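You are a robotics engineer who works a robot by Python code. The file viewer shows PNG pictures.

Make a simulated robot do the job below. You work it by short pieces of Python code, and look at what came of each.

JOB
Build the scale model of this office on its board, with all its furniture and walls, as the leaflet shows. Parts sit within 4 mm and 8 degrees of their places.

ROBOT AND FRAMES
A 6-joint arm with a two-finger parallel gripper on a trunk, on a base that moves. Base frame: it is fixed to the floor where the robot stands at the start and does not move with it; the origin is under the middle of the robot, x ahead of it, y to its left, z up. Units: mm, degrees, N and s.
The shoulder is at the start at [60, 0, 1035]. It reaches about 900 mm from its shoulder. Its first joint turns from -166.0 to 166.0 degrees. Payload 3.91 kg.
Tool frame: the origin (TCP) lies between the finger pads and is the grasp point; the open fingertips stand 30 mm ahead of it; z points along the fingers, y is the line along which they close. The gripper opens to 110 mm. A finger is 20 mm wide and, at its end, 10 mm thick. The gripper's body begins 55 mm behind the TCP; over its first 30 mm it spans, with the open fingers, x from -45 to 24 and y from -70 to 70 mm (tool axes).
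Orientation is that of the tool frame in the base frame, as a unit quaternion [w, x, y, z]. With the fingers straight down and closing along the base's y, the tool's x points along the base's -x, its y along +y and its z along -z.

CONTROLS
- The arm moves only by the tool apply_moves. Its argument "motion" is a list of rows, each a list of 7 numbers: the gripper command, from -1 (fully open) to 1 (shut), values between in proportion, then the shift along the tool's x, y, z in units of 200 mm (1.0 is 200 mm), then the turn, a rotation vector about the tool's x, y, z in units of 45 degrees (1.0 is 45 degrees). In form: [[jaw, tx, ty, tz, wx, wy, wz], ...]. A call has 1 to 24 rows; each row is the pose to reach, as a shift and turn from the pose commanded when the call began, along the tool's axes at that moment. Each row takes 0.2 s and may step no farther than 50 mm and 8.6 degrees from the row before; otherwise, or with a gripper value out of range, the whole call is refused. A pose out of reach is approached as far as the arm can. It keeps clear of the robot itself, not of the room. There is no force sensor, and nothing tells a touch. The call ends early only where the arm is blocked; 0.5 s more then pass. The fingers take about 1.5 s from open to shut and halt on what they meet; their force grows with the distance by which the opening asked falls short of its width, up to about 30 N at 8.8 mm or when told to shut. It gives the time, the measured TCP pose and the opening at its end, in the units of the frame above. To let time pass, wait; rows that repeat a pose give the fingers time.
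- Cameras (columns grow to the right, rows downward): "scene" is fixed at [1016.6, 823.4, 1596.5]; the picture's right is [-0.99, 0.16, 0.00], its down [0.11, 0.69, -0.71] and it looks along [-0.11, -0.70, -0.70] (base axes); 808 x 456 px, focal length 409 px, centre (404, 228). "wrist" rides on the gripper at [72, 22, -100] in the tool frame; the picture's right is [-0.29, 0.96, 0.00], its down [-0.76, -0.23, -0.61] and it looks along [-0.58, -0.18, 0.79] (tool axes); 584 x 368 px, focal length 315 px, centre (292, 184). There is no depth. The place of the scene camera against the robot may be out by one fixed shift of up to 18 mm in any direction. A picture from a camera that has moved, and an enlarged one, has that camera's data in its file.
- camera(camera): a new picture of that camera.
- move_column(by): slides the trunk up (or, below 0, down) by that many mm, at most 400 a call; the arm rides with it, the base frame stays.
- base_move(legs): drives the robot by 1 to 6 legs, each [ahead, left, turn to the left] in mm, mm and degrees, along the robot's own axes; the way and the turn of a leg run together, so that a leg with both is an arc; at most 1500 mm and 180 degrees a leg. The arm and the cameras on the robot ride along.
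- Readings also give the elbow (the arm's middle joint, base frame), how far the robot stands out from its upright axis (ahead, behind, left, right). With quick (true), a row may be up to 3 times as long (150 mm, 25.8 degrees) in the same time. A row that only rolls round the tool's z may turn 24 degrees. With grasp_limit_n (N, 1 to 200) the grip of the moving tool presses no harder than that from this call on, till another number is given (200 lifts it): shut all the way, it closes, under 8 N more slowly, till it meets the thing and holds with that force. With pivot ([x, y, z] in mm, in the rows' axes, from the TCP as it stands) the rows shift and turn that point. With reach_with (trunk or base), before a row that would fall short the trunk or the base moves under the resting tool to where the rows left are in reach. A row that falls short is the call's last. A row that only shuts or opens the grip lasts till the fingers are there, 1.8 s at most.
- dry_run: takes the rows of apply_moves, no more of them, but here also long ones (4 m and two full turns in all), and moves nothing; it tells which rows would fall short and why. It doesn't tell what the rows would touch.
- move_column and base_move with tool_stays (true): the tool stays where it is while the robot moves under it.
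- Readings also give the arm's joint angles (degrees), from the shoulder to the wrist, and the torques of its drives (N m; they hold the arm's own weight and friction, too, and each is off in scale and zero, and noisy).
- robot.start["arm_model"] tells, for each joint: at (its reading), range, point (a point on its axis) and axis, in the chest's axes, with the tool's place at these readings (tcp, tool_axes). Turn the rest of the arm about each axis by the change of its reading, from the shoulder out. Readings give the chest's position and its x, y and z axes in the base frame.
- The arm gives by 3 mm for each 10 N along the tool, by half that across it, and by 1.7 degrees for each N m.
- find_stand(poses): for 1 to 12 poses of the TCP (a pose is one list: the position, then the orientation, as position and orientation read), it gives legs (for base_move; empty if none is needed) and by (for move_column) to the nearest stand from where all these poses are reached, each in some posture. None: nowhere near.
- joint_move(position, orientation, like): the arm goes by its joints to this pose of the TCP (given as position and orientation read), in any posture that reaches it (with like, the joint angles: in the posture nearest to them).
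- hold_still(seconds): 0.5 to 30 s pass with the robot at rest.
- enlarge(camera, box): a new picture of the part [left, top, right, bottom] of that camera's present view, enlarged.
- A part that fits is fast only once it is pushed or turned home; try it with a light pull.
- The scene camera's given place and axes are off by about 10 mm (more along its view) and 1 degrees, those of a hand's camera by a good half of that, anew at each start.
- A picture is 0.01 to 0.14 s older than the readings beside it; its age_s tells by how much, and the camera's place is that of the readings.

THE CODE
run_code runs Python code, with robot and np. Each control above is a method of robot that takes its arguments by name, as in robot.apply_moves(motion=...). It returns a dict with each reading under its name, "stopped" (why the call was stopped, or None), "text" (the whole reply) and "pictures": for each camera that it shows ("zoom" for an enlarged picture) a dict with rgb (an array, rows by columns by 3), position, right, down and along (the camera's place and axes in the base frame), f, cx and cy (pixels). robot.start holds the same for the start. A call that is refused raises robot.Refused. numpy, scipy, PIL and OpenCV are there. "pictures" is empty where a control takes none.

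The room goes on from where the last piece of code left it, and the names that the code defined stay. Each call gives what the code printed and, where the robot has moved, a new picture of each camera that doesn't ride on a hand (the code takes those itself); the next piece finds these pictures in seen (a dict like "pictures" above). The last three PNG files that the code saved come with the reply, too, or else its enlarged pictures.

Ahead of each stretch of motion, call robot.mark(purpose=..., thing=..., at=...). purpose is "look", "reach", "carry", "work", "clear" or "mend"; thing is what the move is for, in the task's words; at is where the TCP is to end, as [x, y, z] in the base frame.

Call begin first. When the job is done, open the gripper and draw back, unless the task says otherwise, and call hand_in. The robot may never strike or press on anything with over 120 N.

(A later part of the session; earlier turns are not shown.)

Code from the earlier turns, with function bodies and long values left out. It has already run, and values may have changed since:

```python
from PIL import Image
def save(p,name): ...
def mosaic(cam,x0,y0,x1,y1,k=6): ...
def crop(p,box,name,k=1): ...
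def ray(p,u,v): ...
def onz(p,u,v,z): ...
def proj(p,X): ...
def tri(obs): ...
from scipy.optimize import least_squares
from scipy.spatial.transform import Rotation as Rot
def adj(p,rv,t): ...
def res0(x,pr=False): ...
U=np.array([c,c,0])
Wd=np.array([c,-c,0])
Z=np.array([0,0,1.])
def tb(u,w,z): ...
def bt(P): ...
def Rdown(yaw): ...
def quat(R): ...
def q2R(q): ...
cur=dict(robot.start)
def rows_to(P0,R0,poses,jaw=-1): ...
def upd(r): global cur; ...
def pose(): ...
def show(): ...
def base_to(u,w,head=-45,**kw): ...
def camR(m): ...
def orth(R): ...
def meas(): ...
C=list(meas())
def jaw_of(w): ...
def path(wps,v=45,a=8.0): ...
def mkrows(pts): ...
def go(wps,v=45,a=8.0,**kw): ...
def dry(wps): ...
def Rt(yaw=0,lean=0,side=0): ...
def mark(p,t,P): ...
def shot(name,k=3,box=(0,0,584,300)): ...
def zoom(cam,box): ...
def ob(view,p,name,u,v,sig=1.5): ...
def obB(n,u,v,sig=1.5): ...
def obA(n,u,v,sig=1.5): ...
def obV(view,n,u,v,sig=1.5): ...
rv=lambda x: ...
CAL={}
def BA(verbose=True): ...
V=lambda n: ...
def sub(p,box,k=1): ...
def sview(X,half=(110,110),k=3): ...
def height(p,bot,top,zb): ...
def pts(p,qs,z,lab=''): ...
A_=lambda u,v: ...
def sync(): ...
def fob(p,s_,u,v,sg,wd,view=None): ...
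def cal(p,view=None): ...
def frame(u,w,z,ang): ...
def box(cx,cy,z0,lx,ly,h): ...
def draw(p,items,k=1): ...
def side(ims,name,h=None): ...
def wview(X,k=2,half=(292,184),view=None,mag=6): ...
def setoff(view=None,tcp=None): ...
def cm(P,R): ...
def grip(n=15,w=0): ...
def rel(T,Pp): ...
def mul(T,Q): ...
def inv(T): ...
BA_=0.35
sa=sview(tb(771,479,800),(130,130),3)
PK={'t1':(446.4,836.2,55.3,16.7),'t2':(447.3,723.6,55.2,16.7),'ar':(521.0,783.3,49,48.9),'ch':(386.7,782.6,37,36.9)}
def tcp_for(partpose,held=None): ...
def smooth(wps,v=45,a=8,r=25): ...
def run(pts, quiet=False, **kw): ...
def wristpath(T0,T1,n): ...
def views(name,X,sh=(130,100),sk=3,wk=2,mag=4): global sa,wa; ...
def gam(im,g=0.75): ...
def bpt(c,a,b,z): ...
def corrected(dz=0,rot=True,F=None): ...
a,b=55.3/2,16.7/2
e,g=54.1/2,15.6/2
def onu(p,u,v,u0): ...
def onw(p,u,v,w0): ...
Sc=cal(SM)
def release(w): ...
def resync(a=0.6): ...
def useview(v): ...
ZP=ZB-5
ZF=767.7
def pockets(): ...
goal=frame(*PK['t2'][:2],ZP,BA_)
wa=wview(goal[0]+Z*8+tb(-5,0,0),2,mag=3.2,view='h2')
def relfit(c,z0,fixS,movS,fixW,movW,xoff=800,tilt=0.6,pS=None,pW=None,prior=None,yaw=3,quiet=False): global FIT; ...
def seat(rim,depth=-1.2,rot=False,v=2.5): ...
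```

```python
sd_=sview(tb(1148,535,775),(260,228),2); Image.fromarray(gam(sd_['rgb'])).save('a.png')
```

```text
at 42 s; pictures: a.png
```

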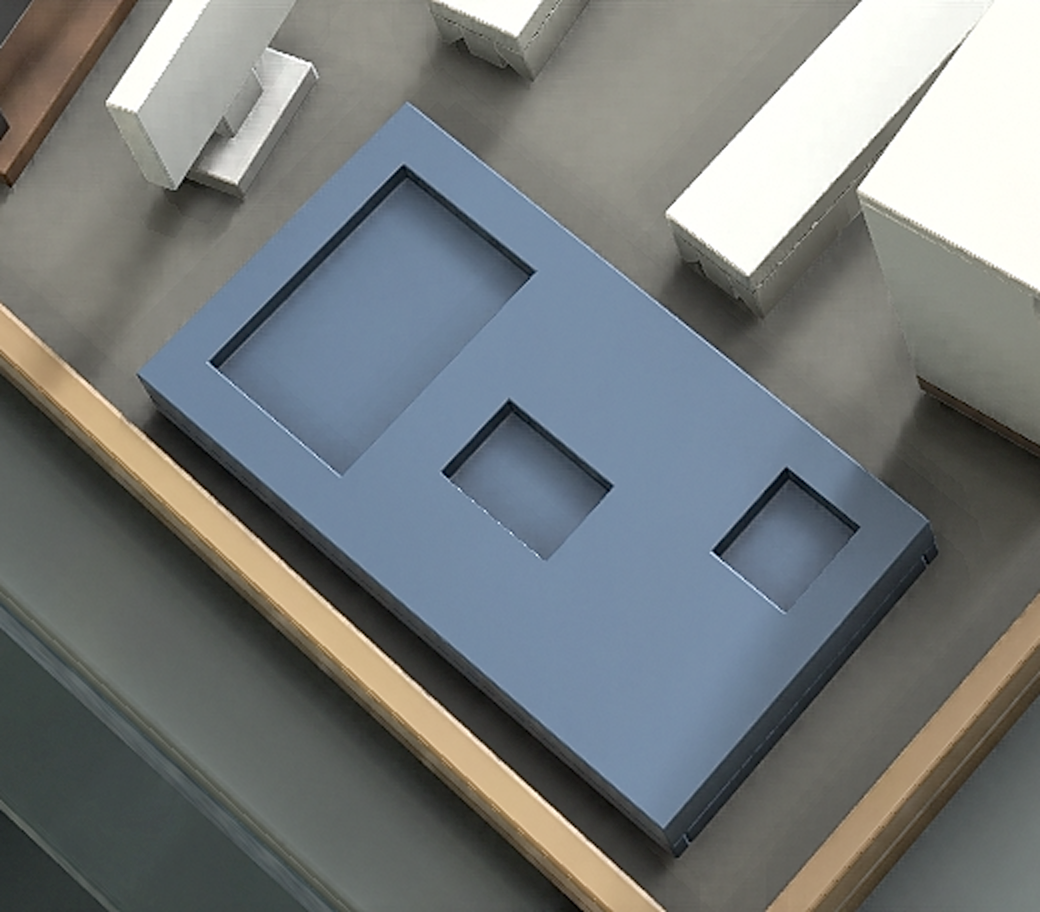

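```python
print(height(sd_,(677,857),(666,830),ZF), height(sd_,(938,553),(929,521),ZF))
zd=778.
o=pts(sd_,[(409,101),(136,376),(666,830),(929,521)],zd,'desk'); print(o.mean(0),np.linalg.norm(o[0]-o[1]),np.linalg.norm(o[1]-o[2]),np.linalg.norm(o[2]-o[3]),np.linalg.norm(o[3]-o[0]))
pts(sd_,[(405,165),(206,364),(341,476),(538,272)],zd,'big')
pts(sd_,[(510,399),(441,472),(546,561),(614,486)],zd,'mid')
pts(sd_,[(787,467),(710,552),(784,613),(861,529)],zd,'lamp')
print('rim',height(Sc,A_(636,1320),A_(630,1298),763.4))
pts(sd_,[(0,305),(330,605),(664,910)],778,'rim inner')
pts(sd_,[(0,335),(330,640),(622,910)],778,'rim outer')
pts(sd_,[(666,214),(749,277),(517,36)],782.7,'cornice')
pts(sd_,[(860,192)],839,'dresser')
print(height(sd_,(244,197),(238,184),ZF))
```

```text
(array([1176.7,  470.3,  767.7]), array([1176.5,  470.2,  778.6])) (array([1117.6,  470.1,  767.7]), array([1117.3,  470. ,  779.9]))
desk [[1116.3, 596.4, 778.0], [1176.7, 596.3, 778.0], [1176.4, 470.4, 778.0], [1116.9, 470.7, 778.0]]
[1146.6  533.5  778. ] 60.37741523128329 125.87400911401538 59.456293807512715 125.69160022037256
big [[1124.8, 588.0, 778.0], [1168.4, 588.3, 778.0], [1168.1, 555.2, 778.0], [1124.8, 554.8, 778.0]]
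mid [[1142.8, 542.2, 778.0], [1158.0, 542.2, 778.0], [1158.1, 517.1, 778.0], [1143.0, 517.2, 778.0]]
lamp [[1124.1, 496.2, 778.0], [1141.5, 496.4, 778.0], [1141.5, 479.5, 778.0], [1124.4, 478.9, 778.0]]
rim (array([1193.1,  444. ,  763.4]), array([1192. ,  443.6,  780.6]))
rim inner [[1182.0, 624.9, 778.0], [1183.4, 540.4, 778.0], [1185.0, 462.0, 778.0]]
rim outer [[1185.4, 620.7, 778.0], [1187.2, 536.1, 778.0], [1188.8, 467.3, 778.0]]
cornice [[1105.9, 542.2, 782.7], [1105.6, 522.6, 782.7], [1098.0, 587.6, 782.7]]
dresser [[1098.9, 491.2, 839.0]]
(array([1143. ,  612.2,  767.7]), array([1142.9,  612.2,  772.4]))
at 42 s; pictures: none, as the robot has not moved
```

```python
for t_,b_ in [((510,399),(513,413)),((405,165),(409,177)),((787,467),(790,481))]: print(height(sd_,t_,b_,779))
mark('clear','desk leg frame',C[0]+Z*60)
release(22)
go([(C[0]+Z*65+tb(10,-10,0),C[1],None,35)],quiet=True)
TD=tb(1120,505,880); RD=Rt(90,0)
mark('reach','desk top',TD)
base_to(630,87); sync()
go(smooth([(tb(800,600,935),RD,95),(TD,RD,95,40)]))
m=shot('v5'); save(m,'a.png')
```

```text
(array([1143. ,  541.7,  779. ]), array([1143.5,  541.8,  774.3]))
(array([1125. ,  587.4,  779. ]), array([1125.2,  587.5,  774.8]))
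(array([1124.3,  495.7,  779. ]), array([1124.6,  495.9,  774. ]))
width 22.2
t 44.3 TCP uwz [428.4 719.1 924.9] width 22.2 base uw [631.   83.9] -45.1 chest [ 630.2   86.5 1034.9] q [19.6, 58.2, 0.0, 47.8, 0.2, 74.2, -109.2] stopped None
t 49.0 TCP uwz [1120.8  503.8  879.4] width 94.8 base uw [630.9  84. ] -45.1 chest [ 631.5   84.8 1033.9] q [-53.8, 61.3, 0.0, 50.2, -0.2, 68.3, -36.2] stopped None
  meas-cmd uwz [ 1.3 -0.8 -1.4] ang [-0.21, -0.1, 0.05]
at 49 s; pictures: scene, a.png
```

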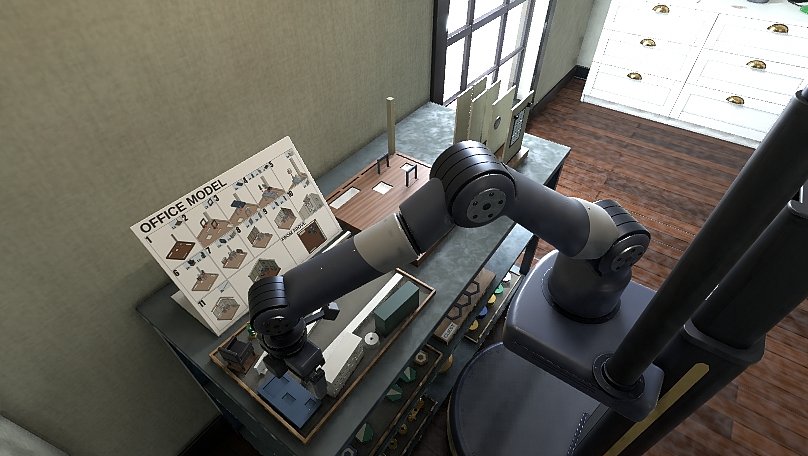

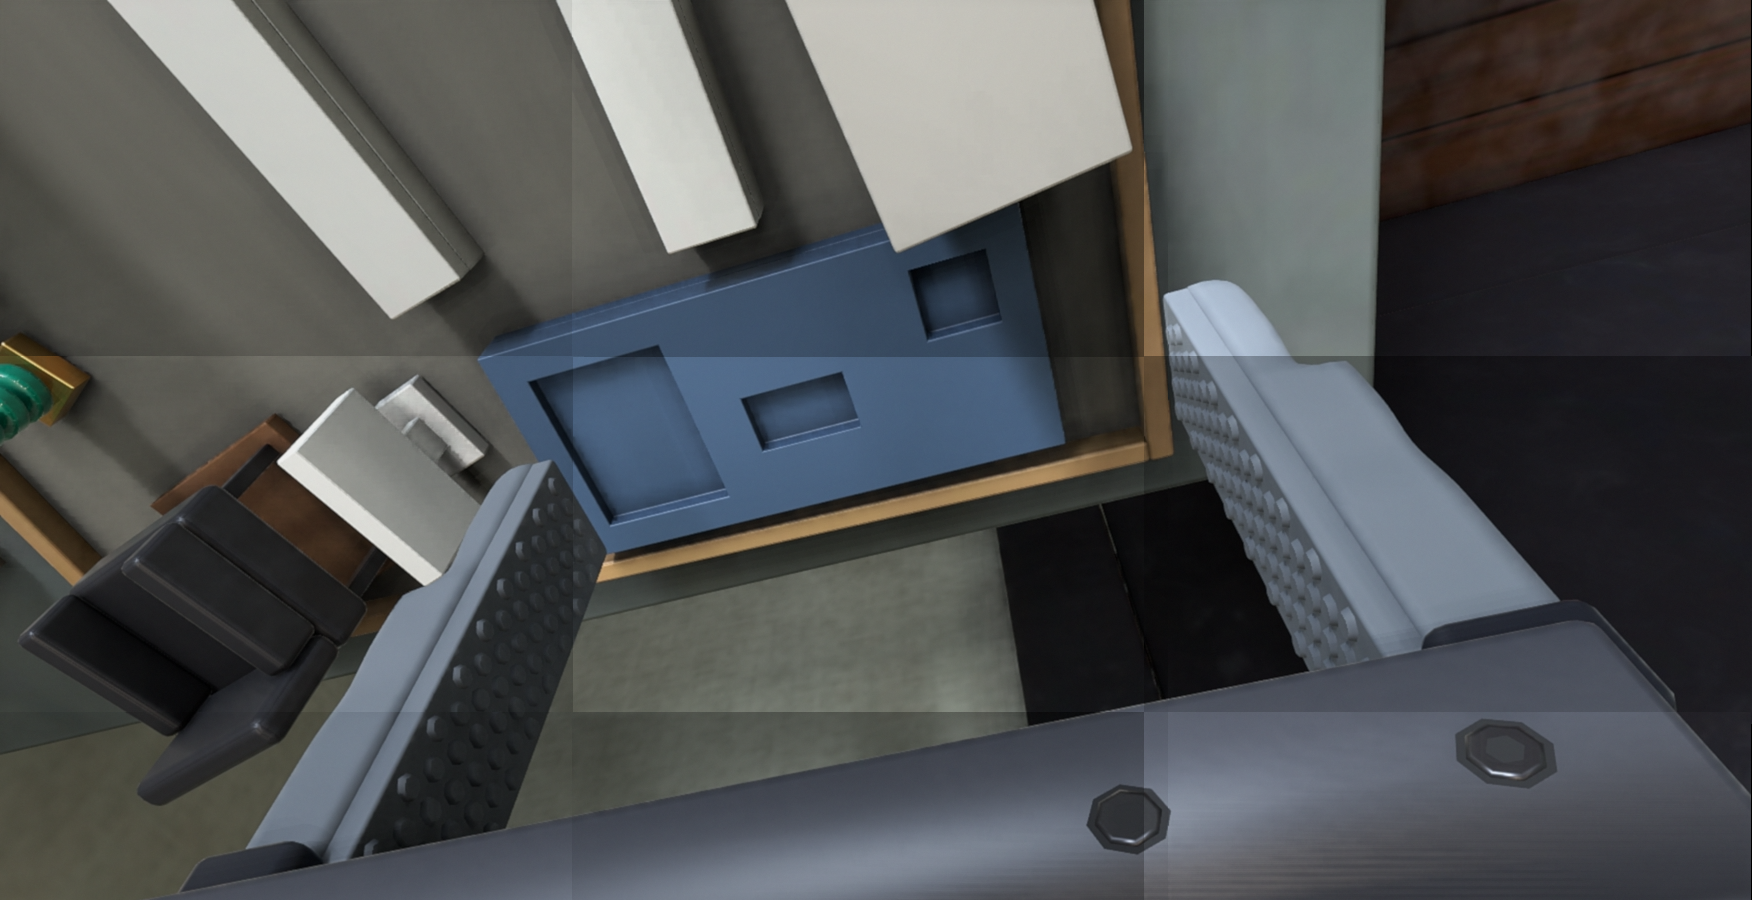

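```python
for n,a_,b_ in [('d0',(477,360),(409,101)),('d2',(1065,442),(666,830)),('B0',(527,382),(405,165)),('B1',(659,345),(538,272)),('B2',(610,526),(206,364)),('B3',(729,496),(341,476)),
 ('M0',(740,398),(510,399)),('M1',(843,372),(614,486)),('M2',(763,451),(441,472)),('M3',(861,425),(546,561)),('L0',(908,271),(787,467)),('L1',(987,249),(861,529)),('L2',(928,341),(710,552)),('L3',(1002,320),(784,613))]:
    obV('v5','x'+n,*a_,2); ob('S',sd_,'x'+n,*b_,3)
obV('v5','xc1c',669,252,2);obV('v5','xc1d',755,227,2)
for n,a_,b_ in [('c2c',(391,319),(481,793)),('c2d',(460,279),(530,811)),('dr3',(896,251),(698,888)),('dr1',(1132,150),(790,938))]:
    obV('v5','x'+n,*a_,2.5); obA('x'+n,*b_,2)
BA()
for n,X in CAL['X'].items():
    if n[0]=='x' and n[1] in 'dBMLc': print(n,bt(X))
pockets()
ST=sview(tb(446,779,825),(190,170),3); save(ST,'a.png')
```

```text
fing W (1, 1) [0.1 0.4]
  fing W (-1, 1) [-0.1 -1.7]
  fing W (1, -1) [-1.  -0.1]
  fing W (-1, -1) [0.3 0.2]
  fing S (-1, -1) [ 0.  -0.3]
  fing S (1, -1) [0.2 0.5]
  fing S (1, 1) [ 0.7 -1.3]
  fing W (1, 1) [0.3 0.5]
  fing W (1, -1) [-0.3 -0.3]
  fing W (-1, -1) [0. 1.]
  fing S (-1, -1) [ 0.1 -0.1]
  fing S (1, -1) [-0.1  1.3]
  fing W (1, 1) [-0.4  0. ]
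  fing W (1, -1) [ 1.2 -0.3]
  fing S (-1, -1) [-0.3  0.3]
cost 21.68448337053311 130
srot [-0.69, -0.16, -0.14] [0.16, 0.09, 0.08]
spos [-1.16, -1.79, -13.4] [1.85, 1.89, 2.84]
wrot [0.25, -0.38, -0.37] [0.13, 0.14, 0.09]
wpos [0.78, 2.64, 1.5] [0.47, 0.41, 0.63]
z [789.65, 763.23, 790.62] [1.08, 1.7, 1.37]
fing [9.99, 29.93, 0.77] [0.13, 0.4, 0.17]
v0 [0.11, 0.04, 0.12, 0.0, -0.01, -0.0]
v1 [0.08, 0.01, -0.22, 0.01, -0.0, 0.01]
v2 [0.04, 0.06, -0.21, -0.01, 0.02, -0.01]
v3 [-0.7, -0.07, 0.17, 0.01, 0.01, 0.0]
v4 [0.21, -0.48, 0.25, -0.01, -0.01, 0.0]
v5 [0.19, 0.44, -0.06, 0.01, 0.0, -0.0]
xB0 [1124.5  586.6  781. ]
xB1 [1124.5  553.4  781.1]
xB2 [1167.9  587.1  780.3]
xB3 [1167.5  553.9  780.6]
xL0 [1123.8  495.2  780.8]
xL1 [1124.   478.1  780.5]
xL2 [1140.9  495.4  780.4]
xL3 [1140.8  478.5  780.1]
xM0 [1142.4  541.   780.5]
xM1 [1142.6  515.9  781. ]
xM2 [1157.5  541.   780.6]
xM3 [1157.5  516.1  780.2]
xc1a [767.2 544.3 783.1]
xc1b [768.  524.8 783.8]
xc1c [1105.4  542.1  782.1]
xc1d [1105.1  522.5  783.1]
xc2a [770.8 673.6 783. ]
xc2b [767.2 654.  783.9]
xc2c [1101.7  606.5  783. ]
xc2d [1097.2  585.4  786.1]
xd0 [1116.2  594.5  781.5]
xd2 [1175.7  470.   779.9]
xdr1 [1093.3  456.3  840.4]
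xdr3 [1097.9  491.4  840. ]
{'t1': [445.7, 835.6, 54.7, 16.1], 't2': [446.6, 723.2, 54.9, 16.2], 'ar': [520.2, 782.7, 48.6, 48.3], 'ch': [386.1, 782.2, 37.2, 35.9], 'sb': [379.4, 621.9, 34.3, 116.6], 'dr': [624.0, 847.3, 109.1, 36.3]}
at 49 s; pictures: a.png
```

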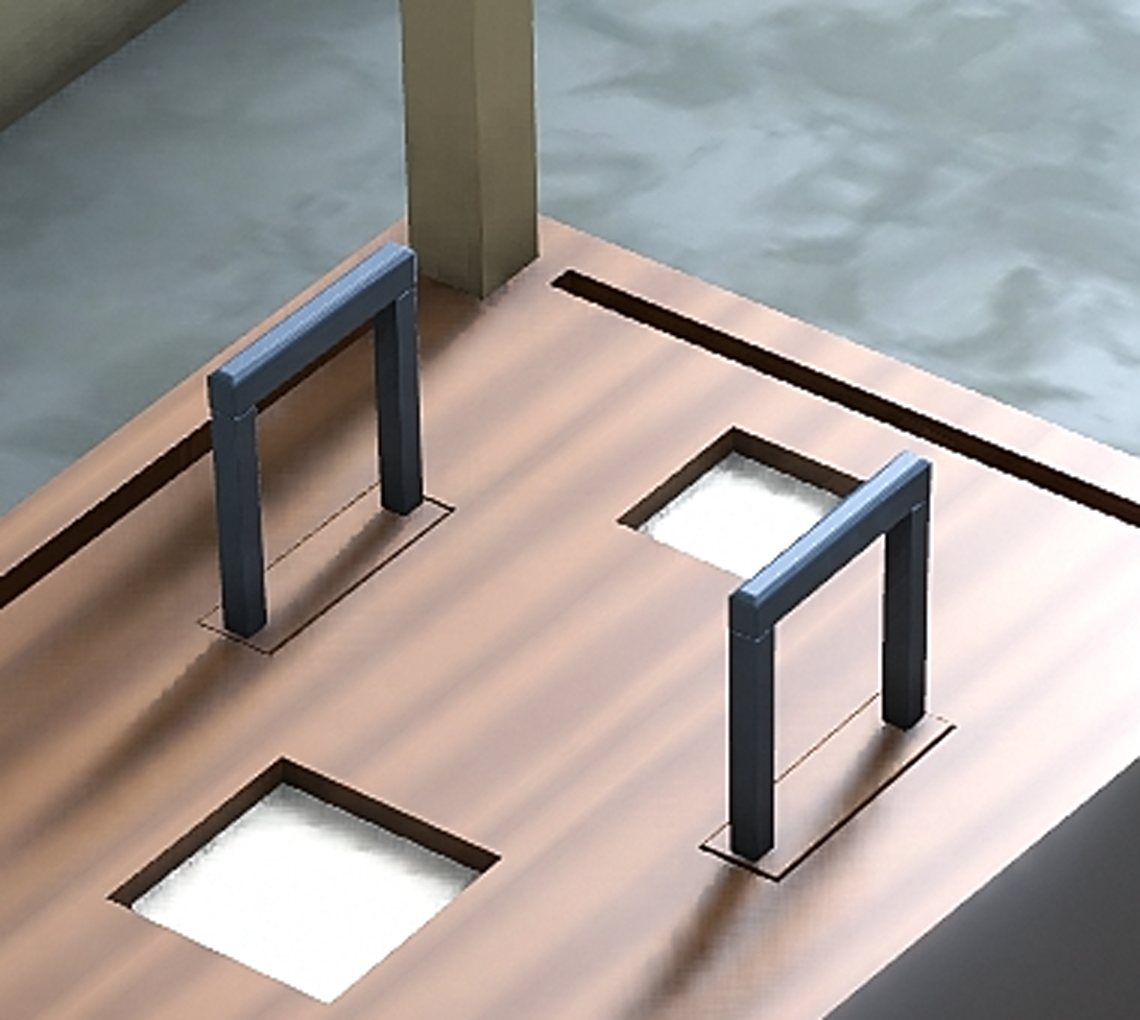

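```python
ST=cal(ST); ZB=CAL['zb']; ZP=ZB-5
print(height(ST,(248,639),(233,418),ZB),height(ST,(248,639),(232,378),ZB)); print(height(ST,(753,862),(754,640),ZB),height(ST,(753,862),(753,598),ZB))
print(height(ST,(405,516),(398,298),ZB),height(ST,(907,731),(913,510),ZB))
useview('v5')
RD=Rt(89.8,0); Tg=(tb(1146.1,511.8,806.4),RD)
mark('reach','desk top',Tg[0])
go([(Tg[0]+Z*35,RD,93,25),(Tg[0]+Z*8,RD,93,14),(Tg[0],RD,93,4)])
print(cur['joint torques'])
views('g5',tb(1146,525,778),(200,170),2,mag=1.6)
side([gam(sa['rgb']),gam(wa['rgb'])],'a.png')
```

```text
(array([471.4, 833.8, 789.6]), array([471.6, 834.1, 837.5])) (array([471.4, 833.8, 789.6]), array([471.5, 833.9, 845.9]))
(array([471.7, 722. , 789.6]), array([471.6, 721.9, 837.2])) (array([471.7, 722. , 789.6]), array([471.7, 722. , 845.9]))
(array([424.9, 833.6, 789.6]), array([424.7, 833.4, 837.1])) (array([425.3, 721.4, 789.6]), array([425.1, 721.1, 837.2]))
t 50.5 TCP uwz [1143.1  512.7  807.6] width 92.9 base uw [630.9  84. ] -45.1 chest [ 631.6   84.9 1033.9] q [-54.3, 71.4, 0.0, 42.8, 0.1, 65.5, -35.3] stopped None
  meas-cmd uwz [-2.2  0.8  0.9] ang [0.02, 0.16, -0.18]
[-0.68, -20.53, 0.0, -9.3, -0.13, -0.04, 0.1]
at 51 s; pictures: scene, a.png
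```

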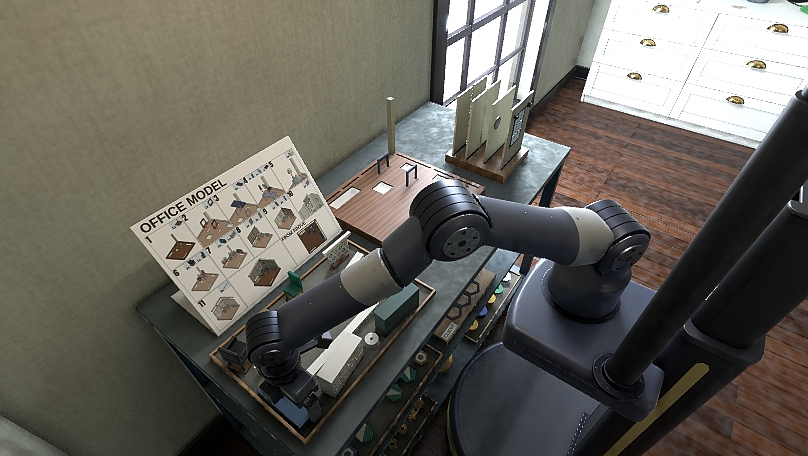

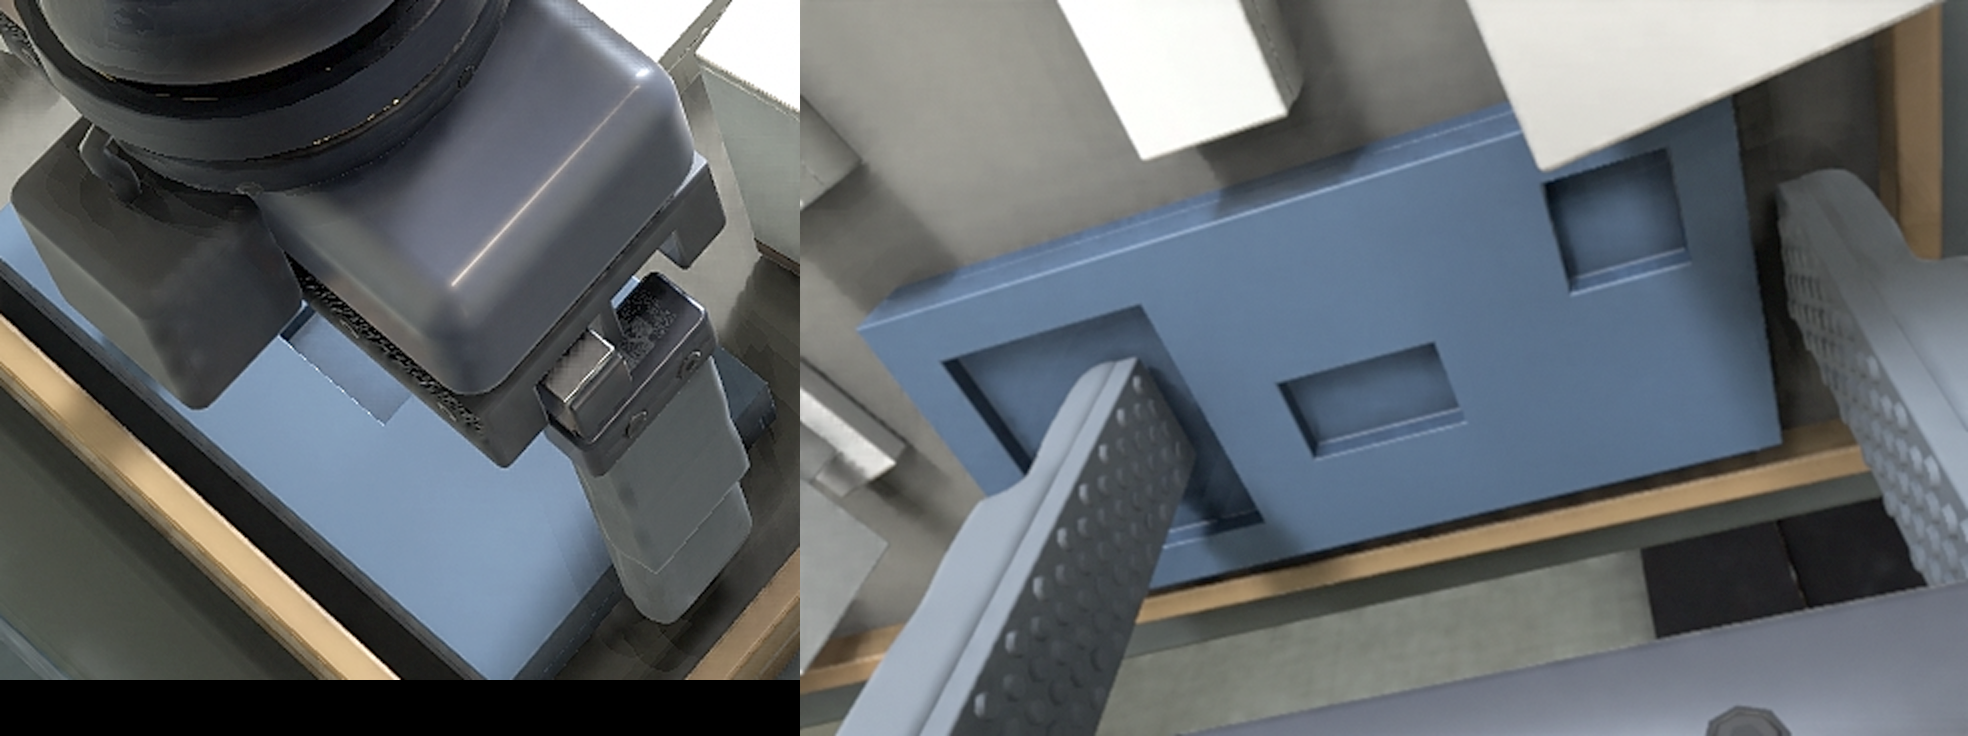

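```python
def locate(p,pairs,xoff=800,rot=0.1):
    """true TCP pose from known points in a wrist picture"""
    T=p['tcp'] if p.get('view') not in CAL['tv'] else CAL['tv'][p['view']]
    def f(x):
        q=dict(p); Rw=rv(x[3:]); q['position']=T[0]+x[:3]+Rw@(p['position']-T[0])
        for k in('right','down','along'): q[k]=Rw@p[k]
        r=[(proj(q,X)-[u-xoff,v])*np.linalg.norm(X-p['position'])/p['f']/0.2 for X,(u,v) in pairs]
        return np.concatenate(r+[x[:3]/3,x[3:]/rot])
    s=least_squares(f,np.zeros(6),loss='soft_l1'); print('located TCP',bt(T[0]+s.x[:3]),'shift',bt(s.x[:3]),'res',np.round(s.fun[:-6],1).tolist())
    return T[0]+s.x[:3],rv(s.x[3:])@T[1]
X=CAL['X']
Tl=locate(wa,[(X['xd0'],(857,330)),(X['xd2'],(1781,443)),(X['xB0'],(942,361)),(X['xB1'],(1143,305)),(X['xB3'],(1266,521)),(X['xM0'],(1276,383)),(X['xM1'],(1436,342)),(X['xM2'],(1316,460)),(X['xM3'],(1468,422)),(X['xL0'],(1542,183)),(X['xL2'],(1572,296)),(X['xL3'],(1690,264))])
dz=805.8-Tl[0][2]; print(dz)
go([(C[0]+Z*dz+tb(1,0,0),C[1])]); print(cur['joint torques'])
grip(22); print(cur['joint torques'])
Tm=meas()
HELD=rel((tb(Tl[0]@U+1,511.8,805.9),RD),frame(1146.1,532.3,780.5,0.2))
mark('carry','desk top',tb(446,800,879))
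go([(C[0]+Z*15,C[1],None,8)])
views('g5b',tb(1146,525,790),(200,170),2,mag=1.6)
side([gam(sa['rgb']),gam(wa['rgb'])],'a.png')
```

```text
located TCP [1143.6  512.9  807.9] shift [-0.3  0.3  0.6] res [-0.2, 0.0, -0.0, -1.0, -0.6, 0.5, 0.6, -0.2, 0.5, 0.9, 0.5, -0.2, 0.6, 1.3, -0.4, -0.8, -2.0, -0.8, 0.1, 1.8, -0.3, -0.0, 0.4, -0.5]
-2.129626478748719
t 51.0 TCP uwz [1143.7  513.3  805.4] width 92.7 base uw [630.9  84. ] -45.1 chest [ 631.6   84.9 1033.9] q [-54.3, 71.8, 0.0, 42.4, 0.1, 65.6, -35.3] stopped None
  meas-cmd uwz [-3.   1.2  1.1] ang [0.04, 0.1, -0.17]
[-0.46, -19.94, -0.1, -8.86, -0.13, -0.24, 0.09]
width 84.2 None
[-0.62, -19.96, 0.01, -8.86, -0.1, -0.13, 0.08]
t 53.1 TCP uwz [1143.4  512.5  820. ] width 84.2 base uw [630.9  84. ] -45.1 chest [ 631.6   84.9 1033.9] q [-54.3, 70.4, 0.0, 42.6, 0.1, 67.0, -35.3] stopped None
  meas-cmd uwz [-3.5  0.4  0.4] ang [0.14, -0.05, -0.19]
at 53 s; pictures: scene, a.png
```

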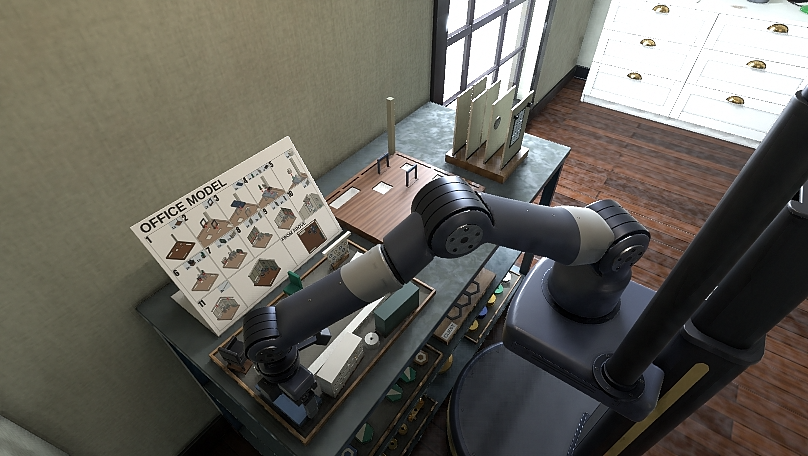

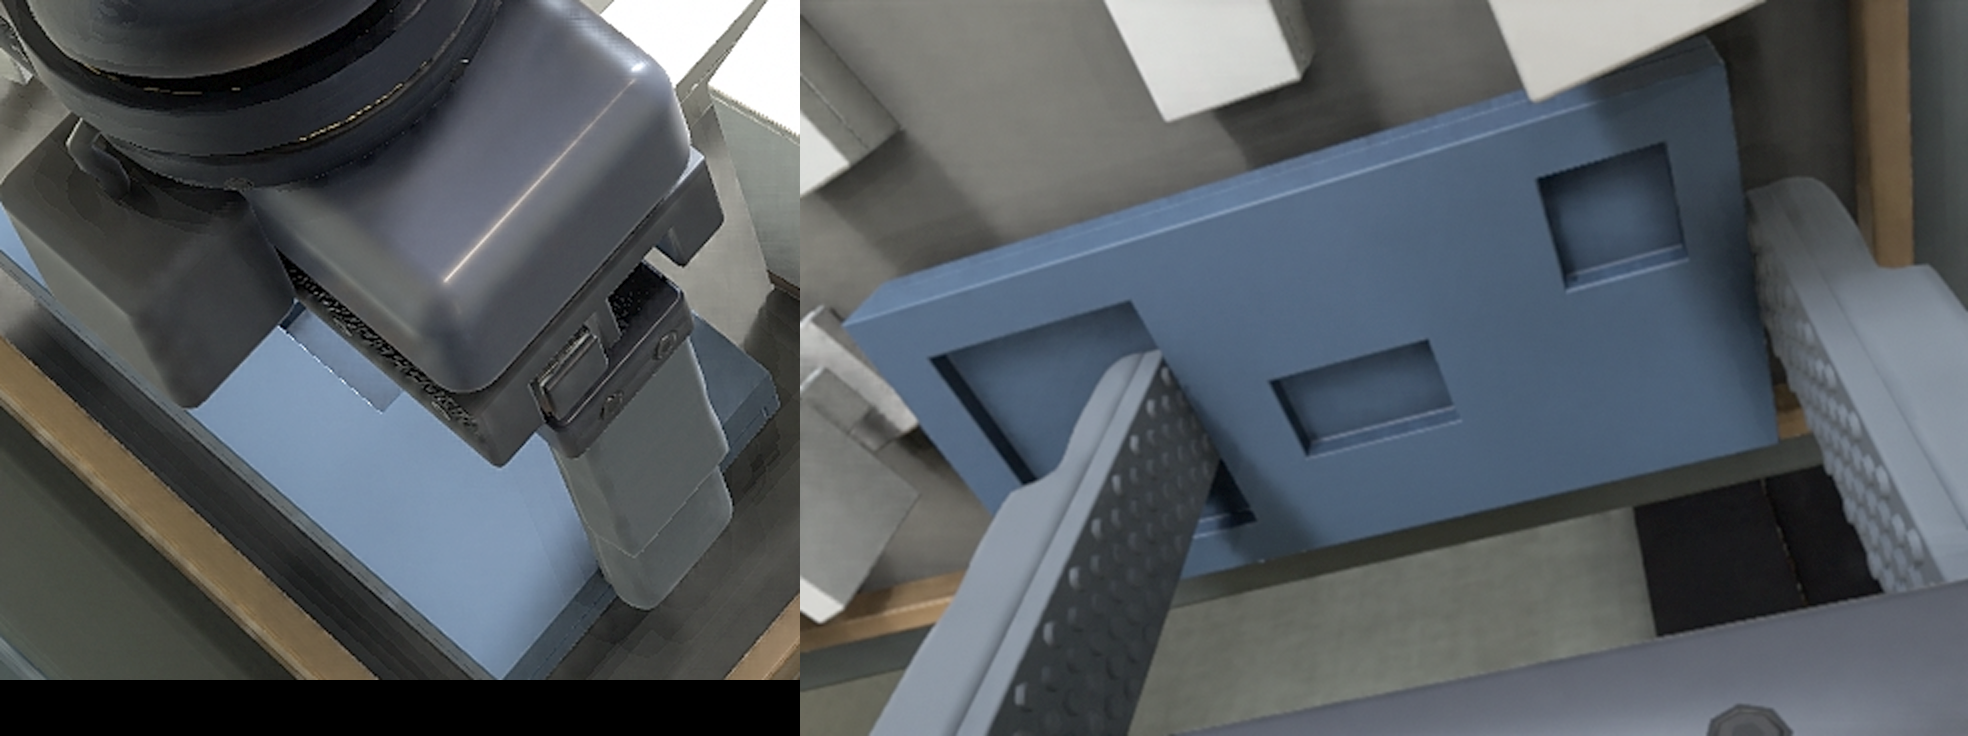

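```python
resync()
DC=(446.0,779.8); ZD=855.8
goal=frame(*DC,ZD,BA_+180); Tp=tcp_for(goal); print(bt(Tp[0]),bt(Tp[1][:,0]*100))
mark('carry','desk top',Tp[0])
go(smooth([(C[0]+Z*110,C[1],None,30),(tb(780,600,940),Rt(0,0),None,36),(Tp[0]+Z*50,Tp[1],None,36),(Tp[0]+Z*11,Tp[1],None,14)]),a=8.5)
views('h3',goal[0]-Z*15,(170,170),3,wk=2,mag=1.5)
Image.fromarray(gam(sa['rgb'])).save('a.png'); Image.fromarray(gam(wa['rgb'])).save('b.png')
```

```text
[447.5 800.3 881.2] [100.    0.6   0. ]
DRY: would fall short: row 23, 24 (row 23: joint 6 at its end (1 is at the shoulder); short by 12.0 mm and 112.0 degrees; another posture of the arm reaches the last pose; with reach_with the robot looks for a place from which the rows are in reach)
Traceback (most recent call last):
  File "code44", line 6, in <module>
    go(smooth([(C[0]+Z*110,C[1],None,30),(tb(780,600,940),Rt(0,0),None,36),(Tp[0]+Z*50,Tp[1],None,36),(Tp[0]+Z*11,Tp[1],None,14)]),a=8.5)
    ~~^^^^^^^^^^^^^^^^^^^^^^^^^^^^^^^^^^^^^^^^^^^^^^^^^^^^^^^^^^^^^^^^^^^^^^^^^^^^^^^^^^^^^^^^^^^^^^^^^^^^^^^^^^^^^^^^^^^^^^^^^^^^^^^^^^^
  File "code11", line 47, in go
    def go(wps,v=45,a=8.0,**kw): return run(path(wps,v,a),**kw)
                                        ~~~^^^^^^^^^^^^^^^^^^^^
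  File "code25", line 8, in run
    if 'every row is in reach' not in t: print('DRY:',t); raise RuntimeError('not in reach; nothing moved')
                                                          ^^^^^^^^^^^^^^^^^^^^^^^^^^^^^^^^^^^^^^^^^^^^^^^^^
RuntimeError: not in reach; nothing moved
at 53 s; pictures: scene
```

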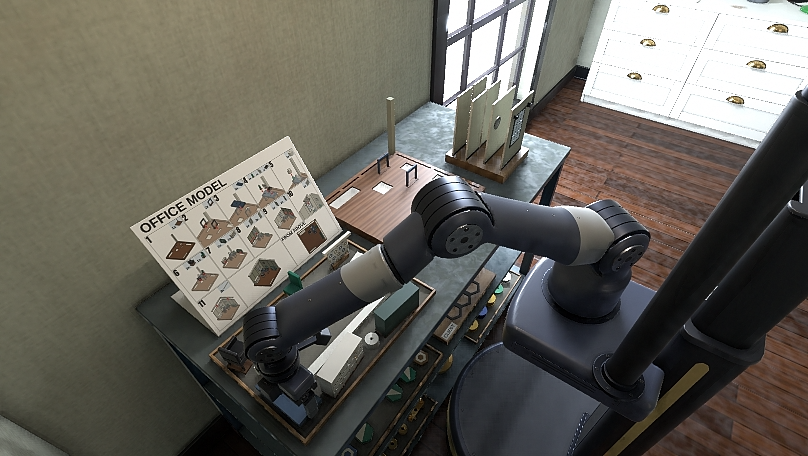

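```python
def mkrows(pts):
    P0,R0=C; rows=[]; prev=np.zeros(3)
    for P,R,j in pts:
        t=R0.T@(P-P0)/200; w=Rot.from_matrix(R0.T@R).as_rotvec(); n=np.linalg.norm(w)
        if n>1e-6:
            alt=w-2*np.pi*w/n
            if np.linalg.norm(alt-prev)<np.linalg.norm(w-prev): w=alt
        prev=w
        rows.append([float(j)]+list(map(float,t))+list(map(float,np.degrees(w)/45)))
    return rows
go(smooth([(C[0]+Z*110,C[1],None,30),(tb(780,600,940),Rt(0,0),None,36),(Tp[0]+Z*50,Tp[1],None,36),(Tp[0]+Z*11,Tp[1],None,14)]),a=8.5)
views('h3',goal[0]-Z*15,(170,170),3,wk=2,mag=1.5)
Image.fromarray(gam(sa['rgb'])).save('a.png'); Image.fromarray(gam(wa['rgb'])).save('b.png')
```

```text
t 60.8 TCP uwz [450.4 801.7 894.6] width 84.2 base uw [630.9  84. ] -45.1 chest [ 629.4   86.6 1034.5] q [15.4, 76.1, 0.0, 17.5, 0.0, 86.5, 74.9] stopped None
  meas-cmd uwz [2.8 0.7 2.4] ang [0.06, -0.05, 0.1]
at 61 s; pictures: scene, a.png, b.png
```

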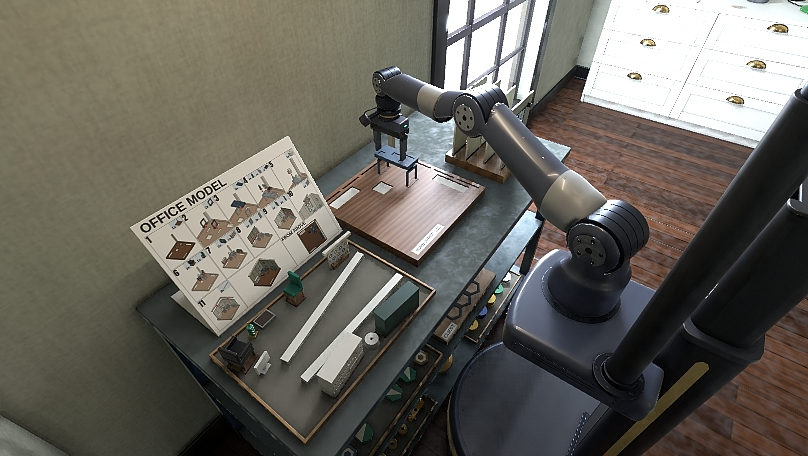

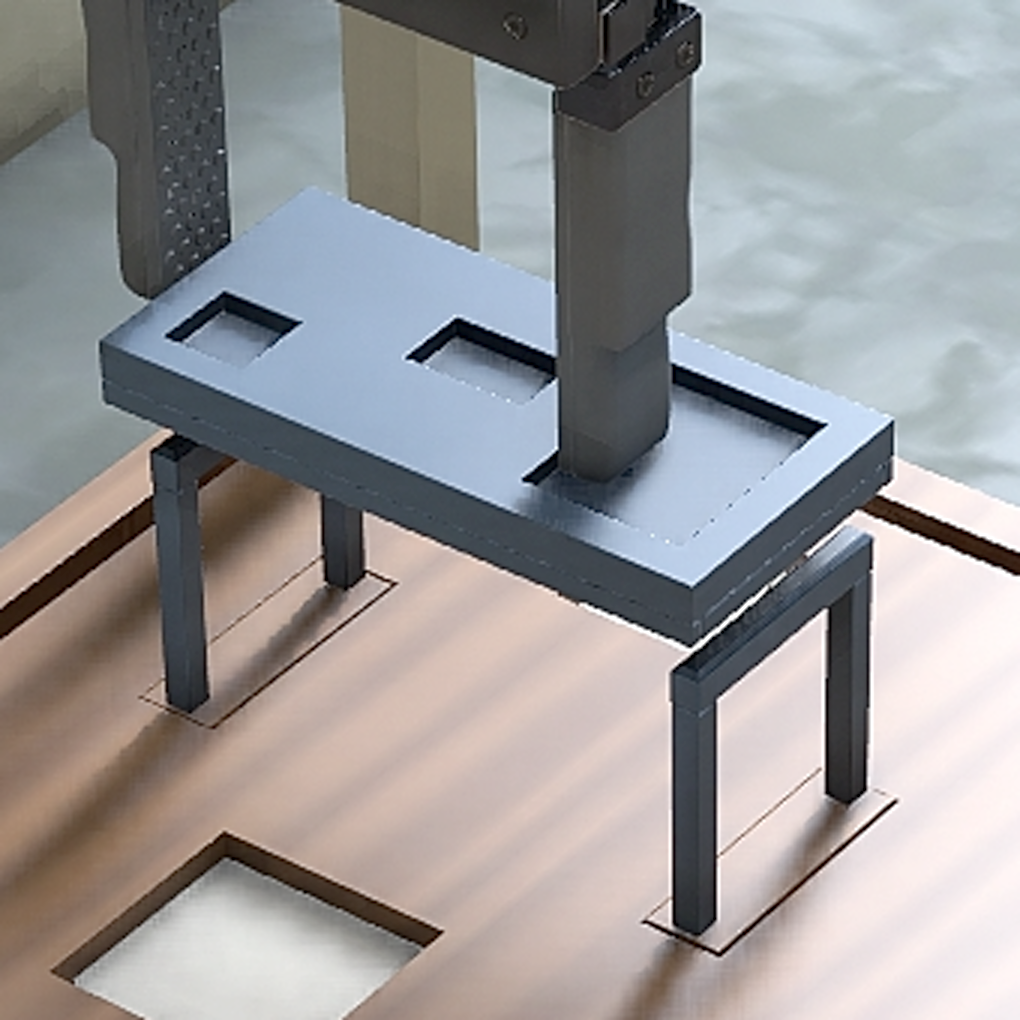

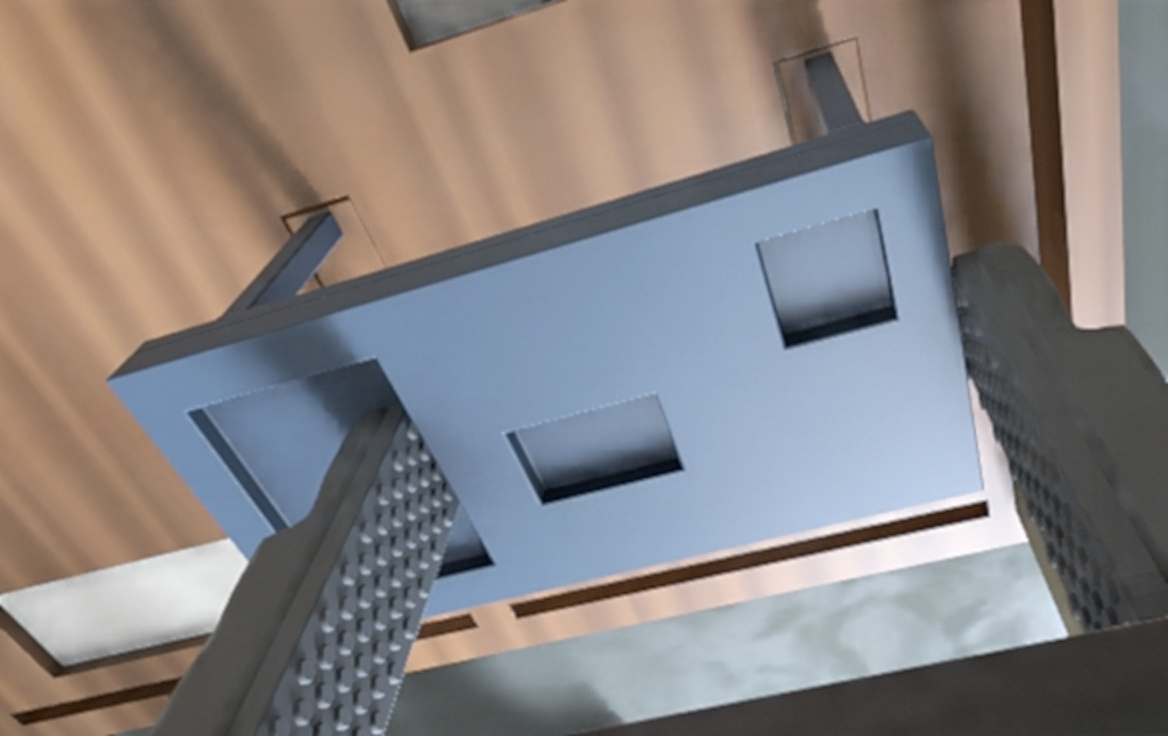

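```python
def L(n,c,z0):
    q=bt(CAL['X'][n]) if isinstance(n,str) else np.asarray(n,float); t=np.radians(BA_); d=q[:2]-np.array(c[:2])
    return (d[0]*np.cos(t)+d[1]*np.sin(t),-d[0]*np.sin(t)+d[1]*np.cos(t),q[2]-z0)
def PC(k,su,sw,c,z0):
    p_=PK[k]; return L(bt(bpt(p_,su*p_[2]/2,sw*p_[3]/2,ZB)),c,z0)
PK['t1']=PK['t1'][:2]+(55.0,16.6);PK['t2']=PK['t2'][:2]+(55.0,16.6);PK['ar']=PK['ar'][:2]+(48.8,48.8);PK['ch']=PK['ch'][:2]+(36.9,36.7)
DC=(446.05,779.85)
P_=lambda k,su,sw:PC(k,su,sw,DC,ZD); da,db=29.85,62.6
relfit(DC,ZD,[(P_('t1',1,1),(137,696)),(P_('t1',1,-1),(211,728)),(P_('t1',-1,-1),(398,584)),(P_('t2',1,1),(641,921)),(P_('t2',1,-1),(720,955)),(P_('t2',-1,-1),(899,801)),(P_('ar',-1,1),(222,832)),(P_('ar',-1,-1),(443,932))],
 [((da,db,0),(99,340)),((da,-db,0),(693,587)),((-da,-db,0),(894,419)),((-da,db,0),(313,186))],
 [(P_('t2',1,-1),(280,217)),(P_('t2',1,1),(349,196)),(P_('t1',1,-1),(773,63)),(P_('t1',1,1),(858,38)),(P_('ar',-1,-1),(411,51)),(L('b_sb2',DC,ZD),(60,675))],
 [((da,-db,0),(107,380)),((da,db,0),(932,137)),((-da,db,0),(983,491)),((22.2,37,0),(754,243)),((22.2,54,0),(879,209)),((5.2,37,0),(785,348)),((5.2,54,0),(897,320)),((21.6,-54.5,0),(186,412)),((21.6,-21.3,0),(376,357)),((-21.6,-21.3,0),(495,565))],xoff=0)
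B0=FIT['O']+FIT['t']
print(height(sa,(693,587),(693,644),B0[2]),height(sa,(693,587),(693,622),B0[2]),height(sa,(893,419),(891,479),B0[2]))
```

```text
offset uwz [1.11, 1.29, 11.93] +- [0.26, 0.2, 0.26] rot(u,w,z) [-0.13, 0.24, 0.41] +- [0.15, 0.22, 0.11]
scene shift [-0.2 -0.1 -0.5] wrist shift [-1.8  0.6 -0.8] res [0.5, 0.6, -0.9, 0.6, -1.8, -0.5, -0.1, 0.6, -1.1, 0.9, -0.4, -0.8, 0.9, -0.5, 0.4, -0.8, 2.2, -0.1, 0.2, -1.0, 1.0, 0.2, -0.7, 0.7, -1.8, 0.1, -3.2, 0.0, 4.0, 0.5, 0.4, 0.0, -1.2, 2.5, 369.4, -76.3, -0.8, -0.5, -0.1, -2.5, 1.4, 0.0, 0.9, 1.6, -2.9, 0.7, -1.4, 1.9, 0.5, -0.5, -0.7, -1.2, 1.9, -1.0, 2.5, 0.6]
(array([477. , 718.8, 867.7]), array([477. , 718.8, 856.2])) (array([477. , 718.8, 867.7]), array([477. , 718.8, 860.7])) (array([417.4, 719.2, 867.7]), array([417.4, 719.3, 855.5]))
at 61 s; pictures: none, as the robot has not moved
```

```python
FS=[(P_('t1',1,1),(137,696)),(P_('t1',1,-1),(211,728)),(P_('t1',-1,-1),(398,584)),(P_('t2',1,1),(641,921)),(P_('t2',1,-1),(720,955)),(P_('t2',-1,-1),(899,801)),(P_('ar',-1,1),(222,832)),(P_('ar',-1,-1),(443,932))]
relfit(DC,ZD,FS,
 [((da,db,0),(99,340)),((da,-db,0),(693,587)),((-da,-db,0),(894,419)),((-da,db,0),(313,186))],
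 [(P_('t2',1,-1),(280,217)),(P_('t2',1,1),(349,196)),(P_('t1',1,-1),(773,63)),(P_('t1',1,1),(858,38)),(P_('ar',-1,-1),(411,51))],
 [((da,-db,0),(107,380)),((da,db,0),(932,137)),((-da,db,0),(983,491)),((22.2,37,0),(754,243)),((22.2,54,0),(879,209)),((5.2,37,0),(785,348)),((5.2,54,0),(897,320)),((21.6,-54.5,0),(186,412)),((21.6,-21.3,0),(376,357)),((-21.6,-21.3,0),(495,565))],xoff=0)
def corrected(dz=0,rot=True,F=None,gain=0.8):
    F=F or FIT; Ri=F['R'].T if rot else np.eye(3); t=F['t']*[gain,gain,1]
    return (F['O']+(F['t']-t)+Ri@(C[0]-F['O']-F['t'])+Z*dz,Ri@C[1])
go([corrected(4.8)+(None,4)])
views('h3b',goal[0]-Z*15,(170,170),3,wk=2,mag=1.5)
Image.fromarray(gam(sa['rgb'])).save('a.png'); Image.fromarray(gam(wa['rgb'])).save('b.png')
```

```text
offset uwz [1.77, 1.22, 12.42] +- [0.26, 0.19, 0.24] rot(u,w,z) [-0.08, 0.0, 0.32] +- [0.14, 0.22, 0.11]
scene shift [-0.1 -0.1 -0.4] wrist shift [-1.1  0.5 -0.1] res [0.9, 0.7, -0.4, 0.8, -1.4, -0.3, 0.3, 0.7, -0.7, 1.1, 0.1, -0.7, 1.4, -0.4, 0.9, -0.6, 1.3, 0.1, -1.1, -0.8, 0.1, -0.3, -1.3, 0.0, 0.0, -0.1, -1.6, -0.2, 4.4, -0.2, 0.6, -0.8, -0.3, 2.7, -0.6, -0.2, -0.4, -1.8, 0.8, -0.5, 0.6, 2.1, -3.2, 1.3, -1.7, 2.1, 0.1, -0.2, -0.5, -1.1, 1.9, -0.7, 2.6, -0.1]
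t 61.7 TCP uwz [448.2 800.8 885.1] width 84.2 base uw [630.9  84. ] -45.1 chest [ 629.3   86.7 1034.5] q [15.5, 76.7, 0.0, 17.6, 0.0, 85.8, 75.2] stopped None
  meas-cmd uwz [2.  1.2 1.3] ang [0.06, -0.04, 0.0]
at 62 s; pictures: scene, a.png, b.png
```

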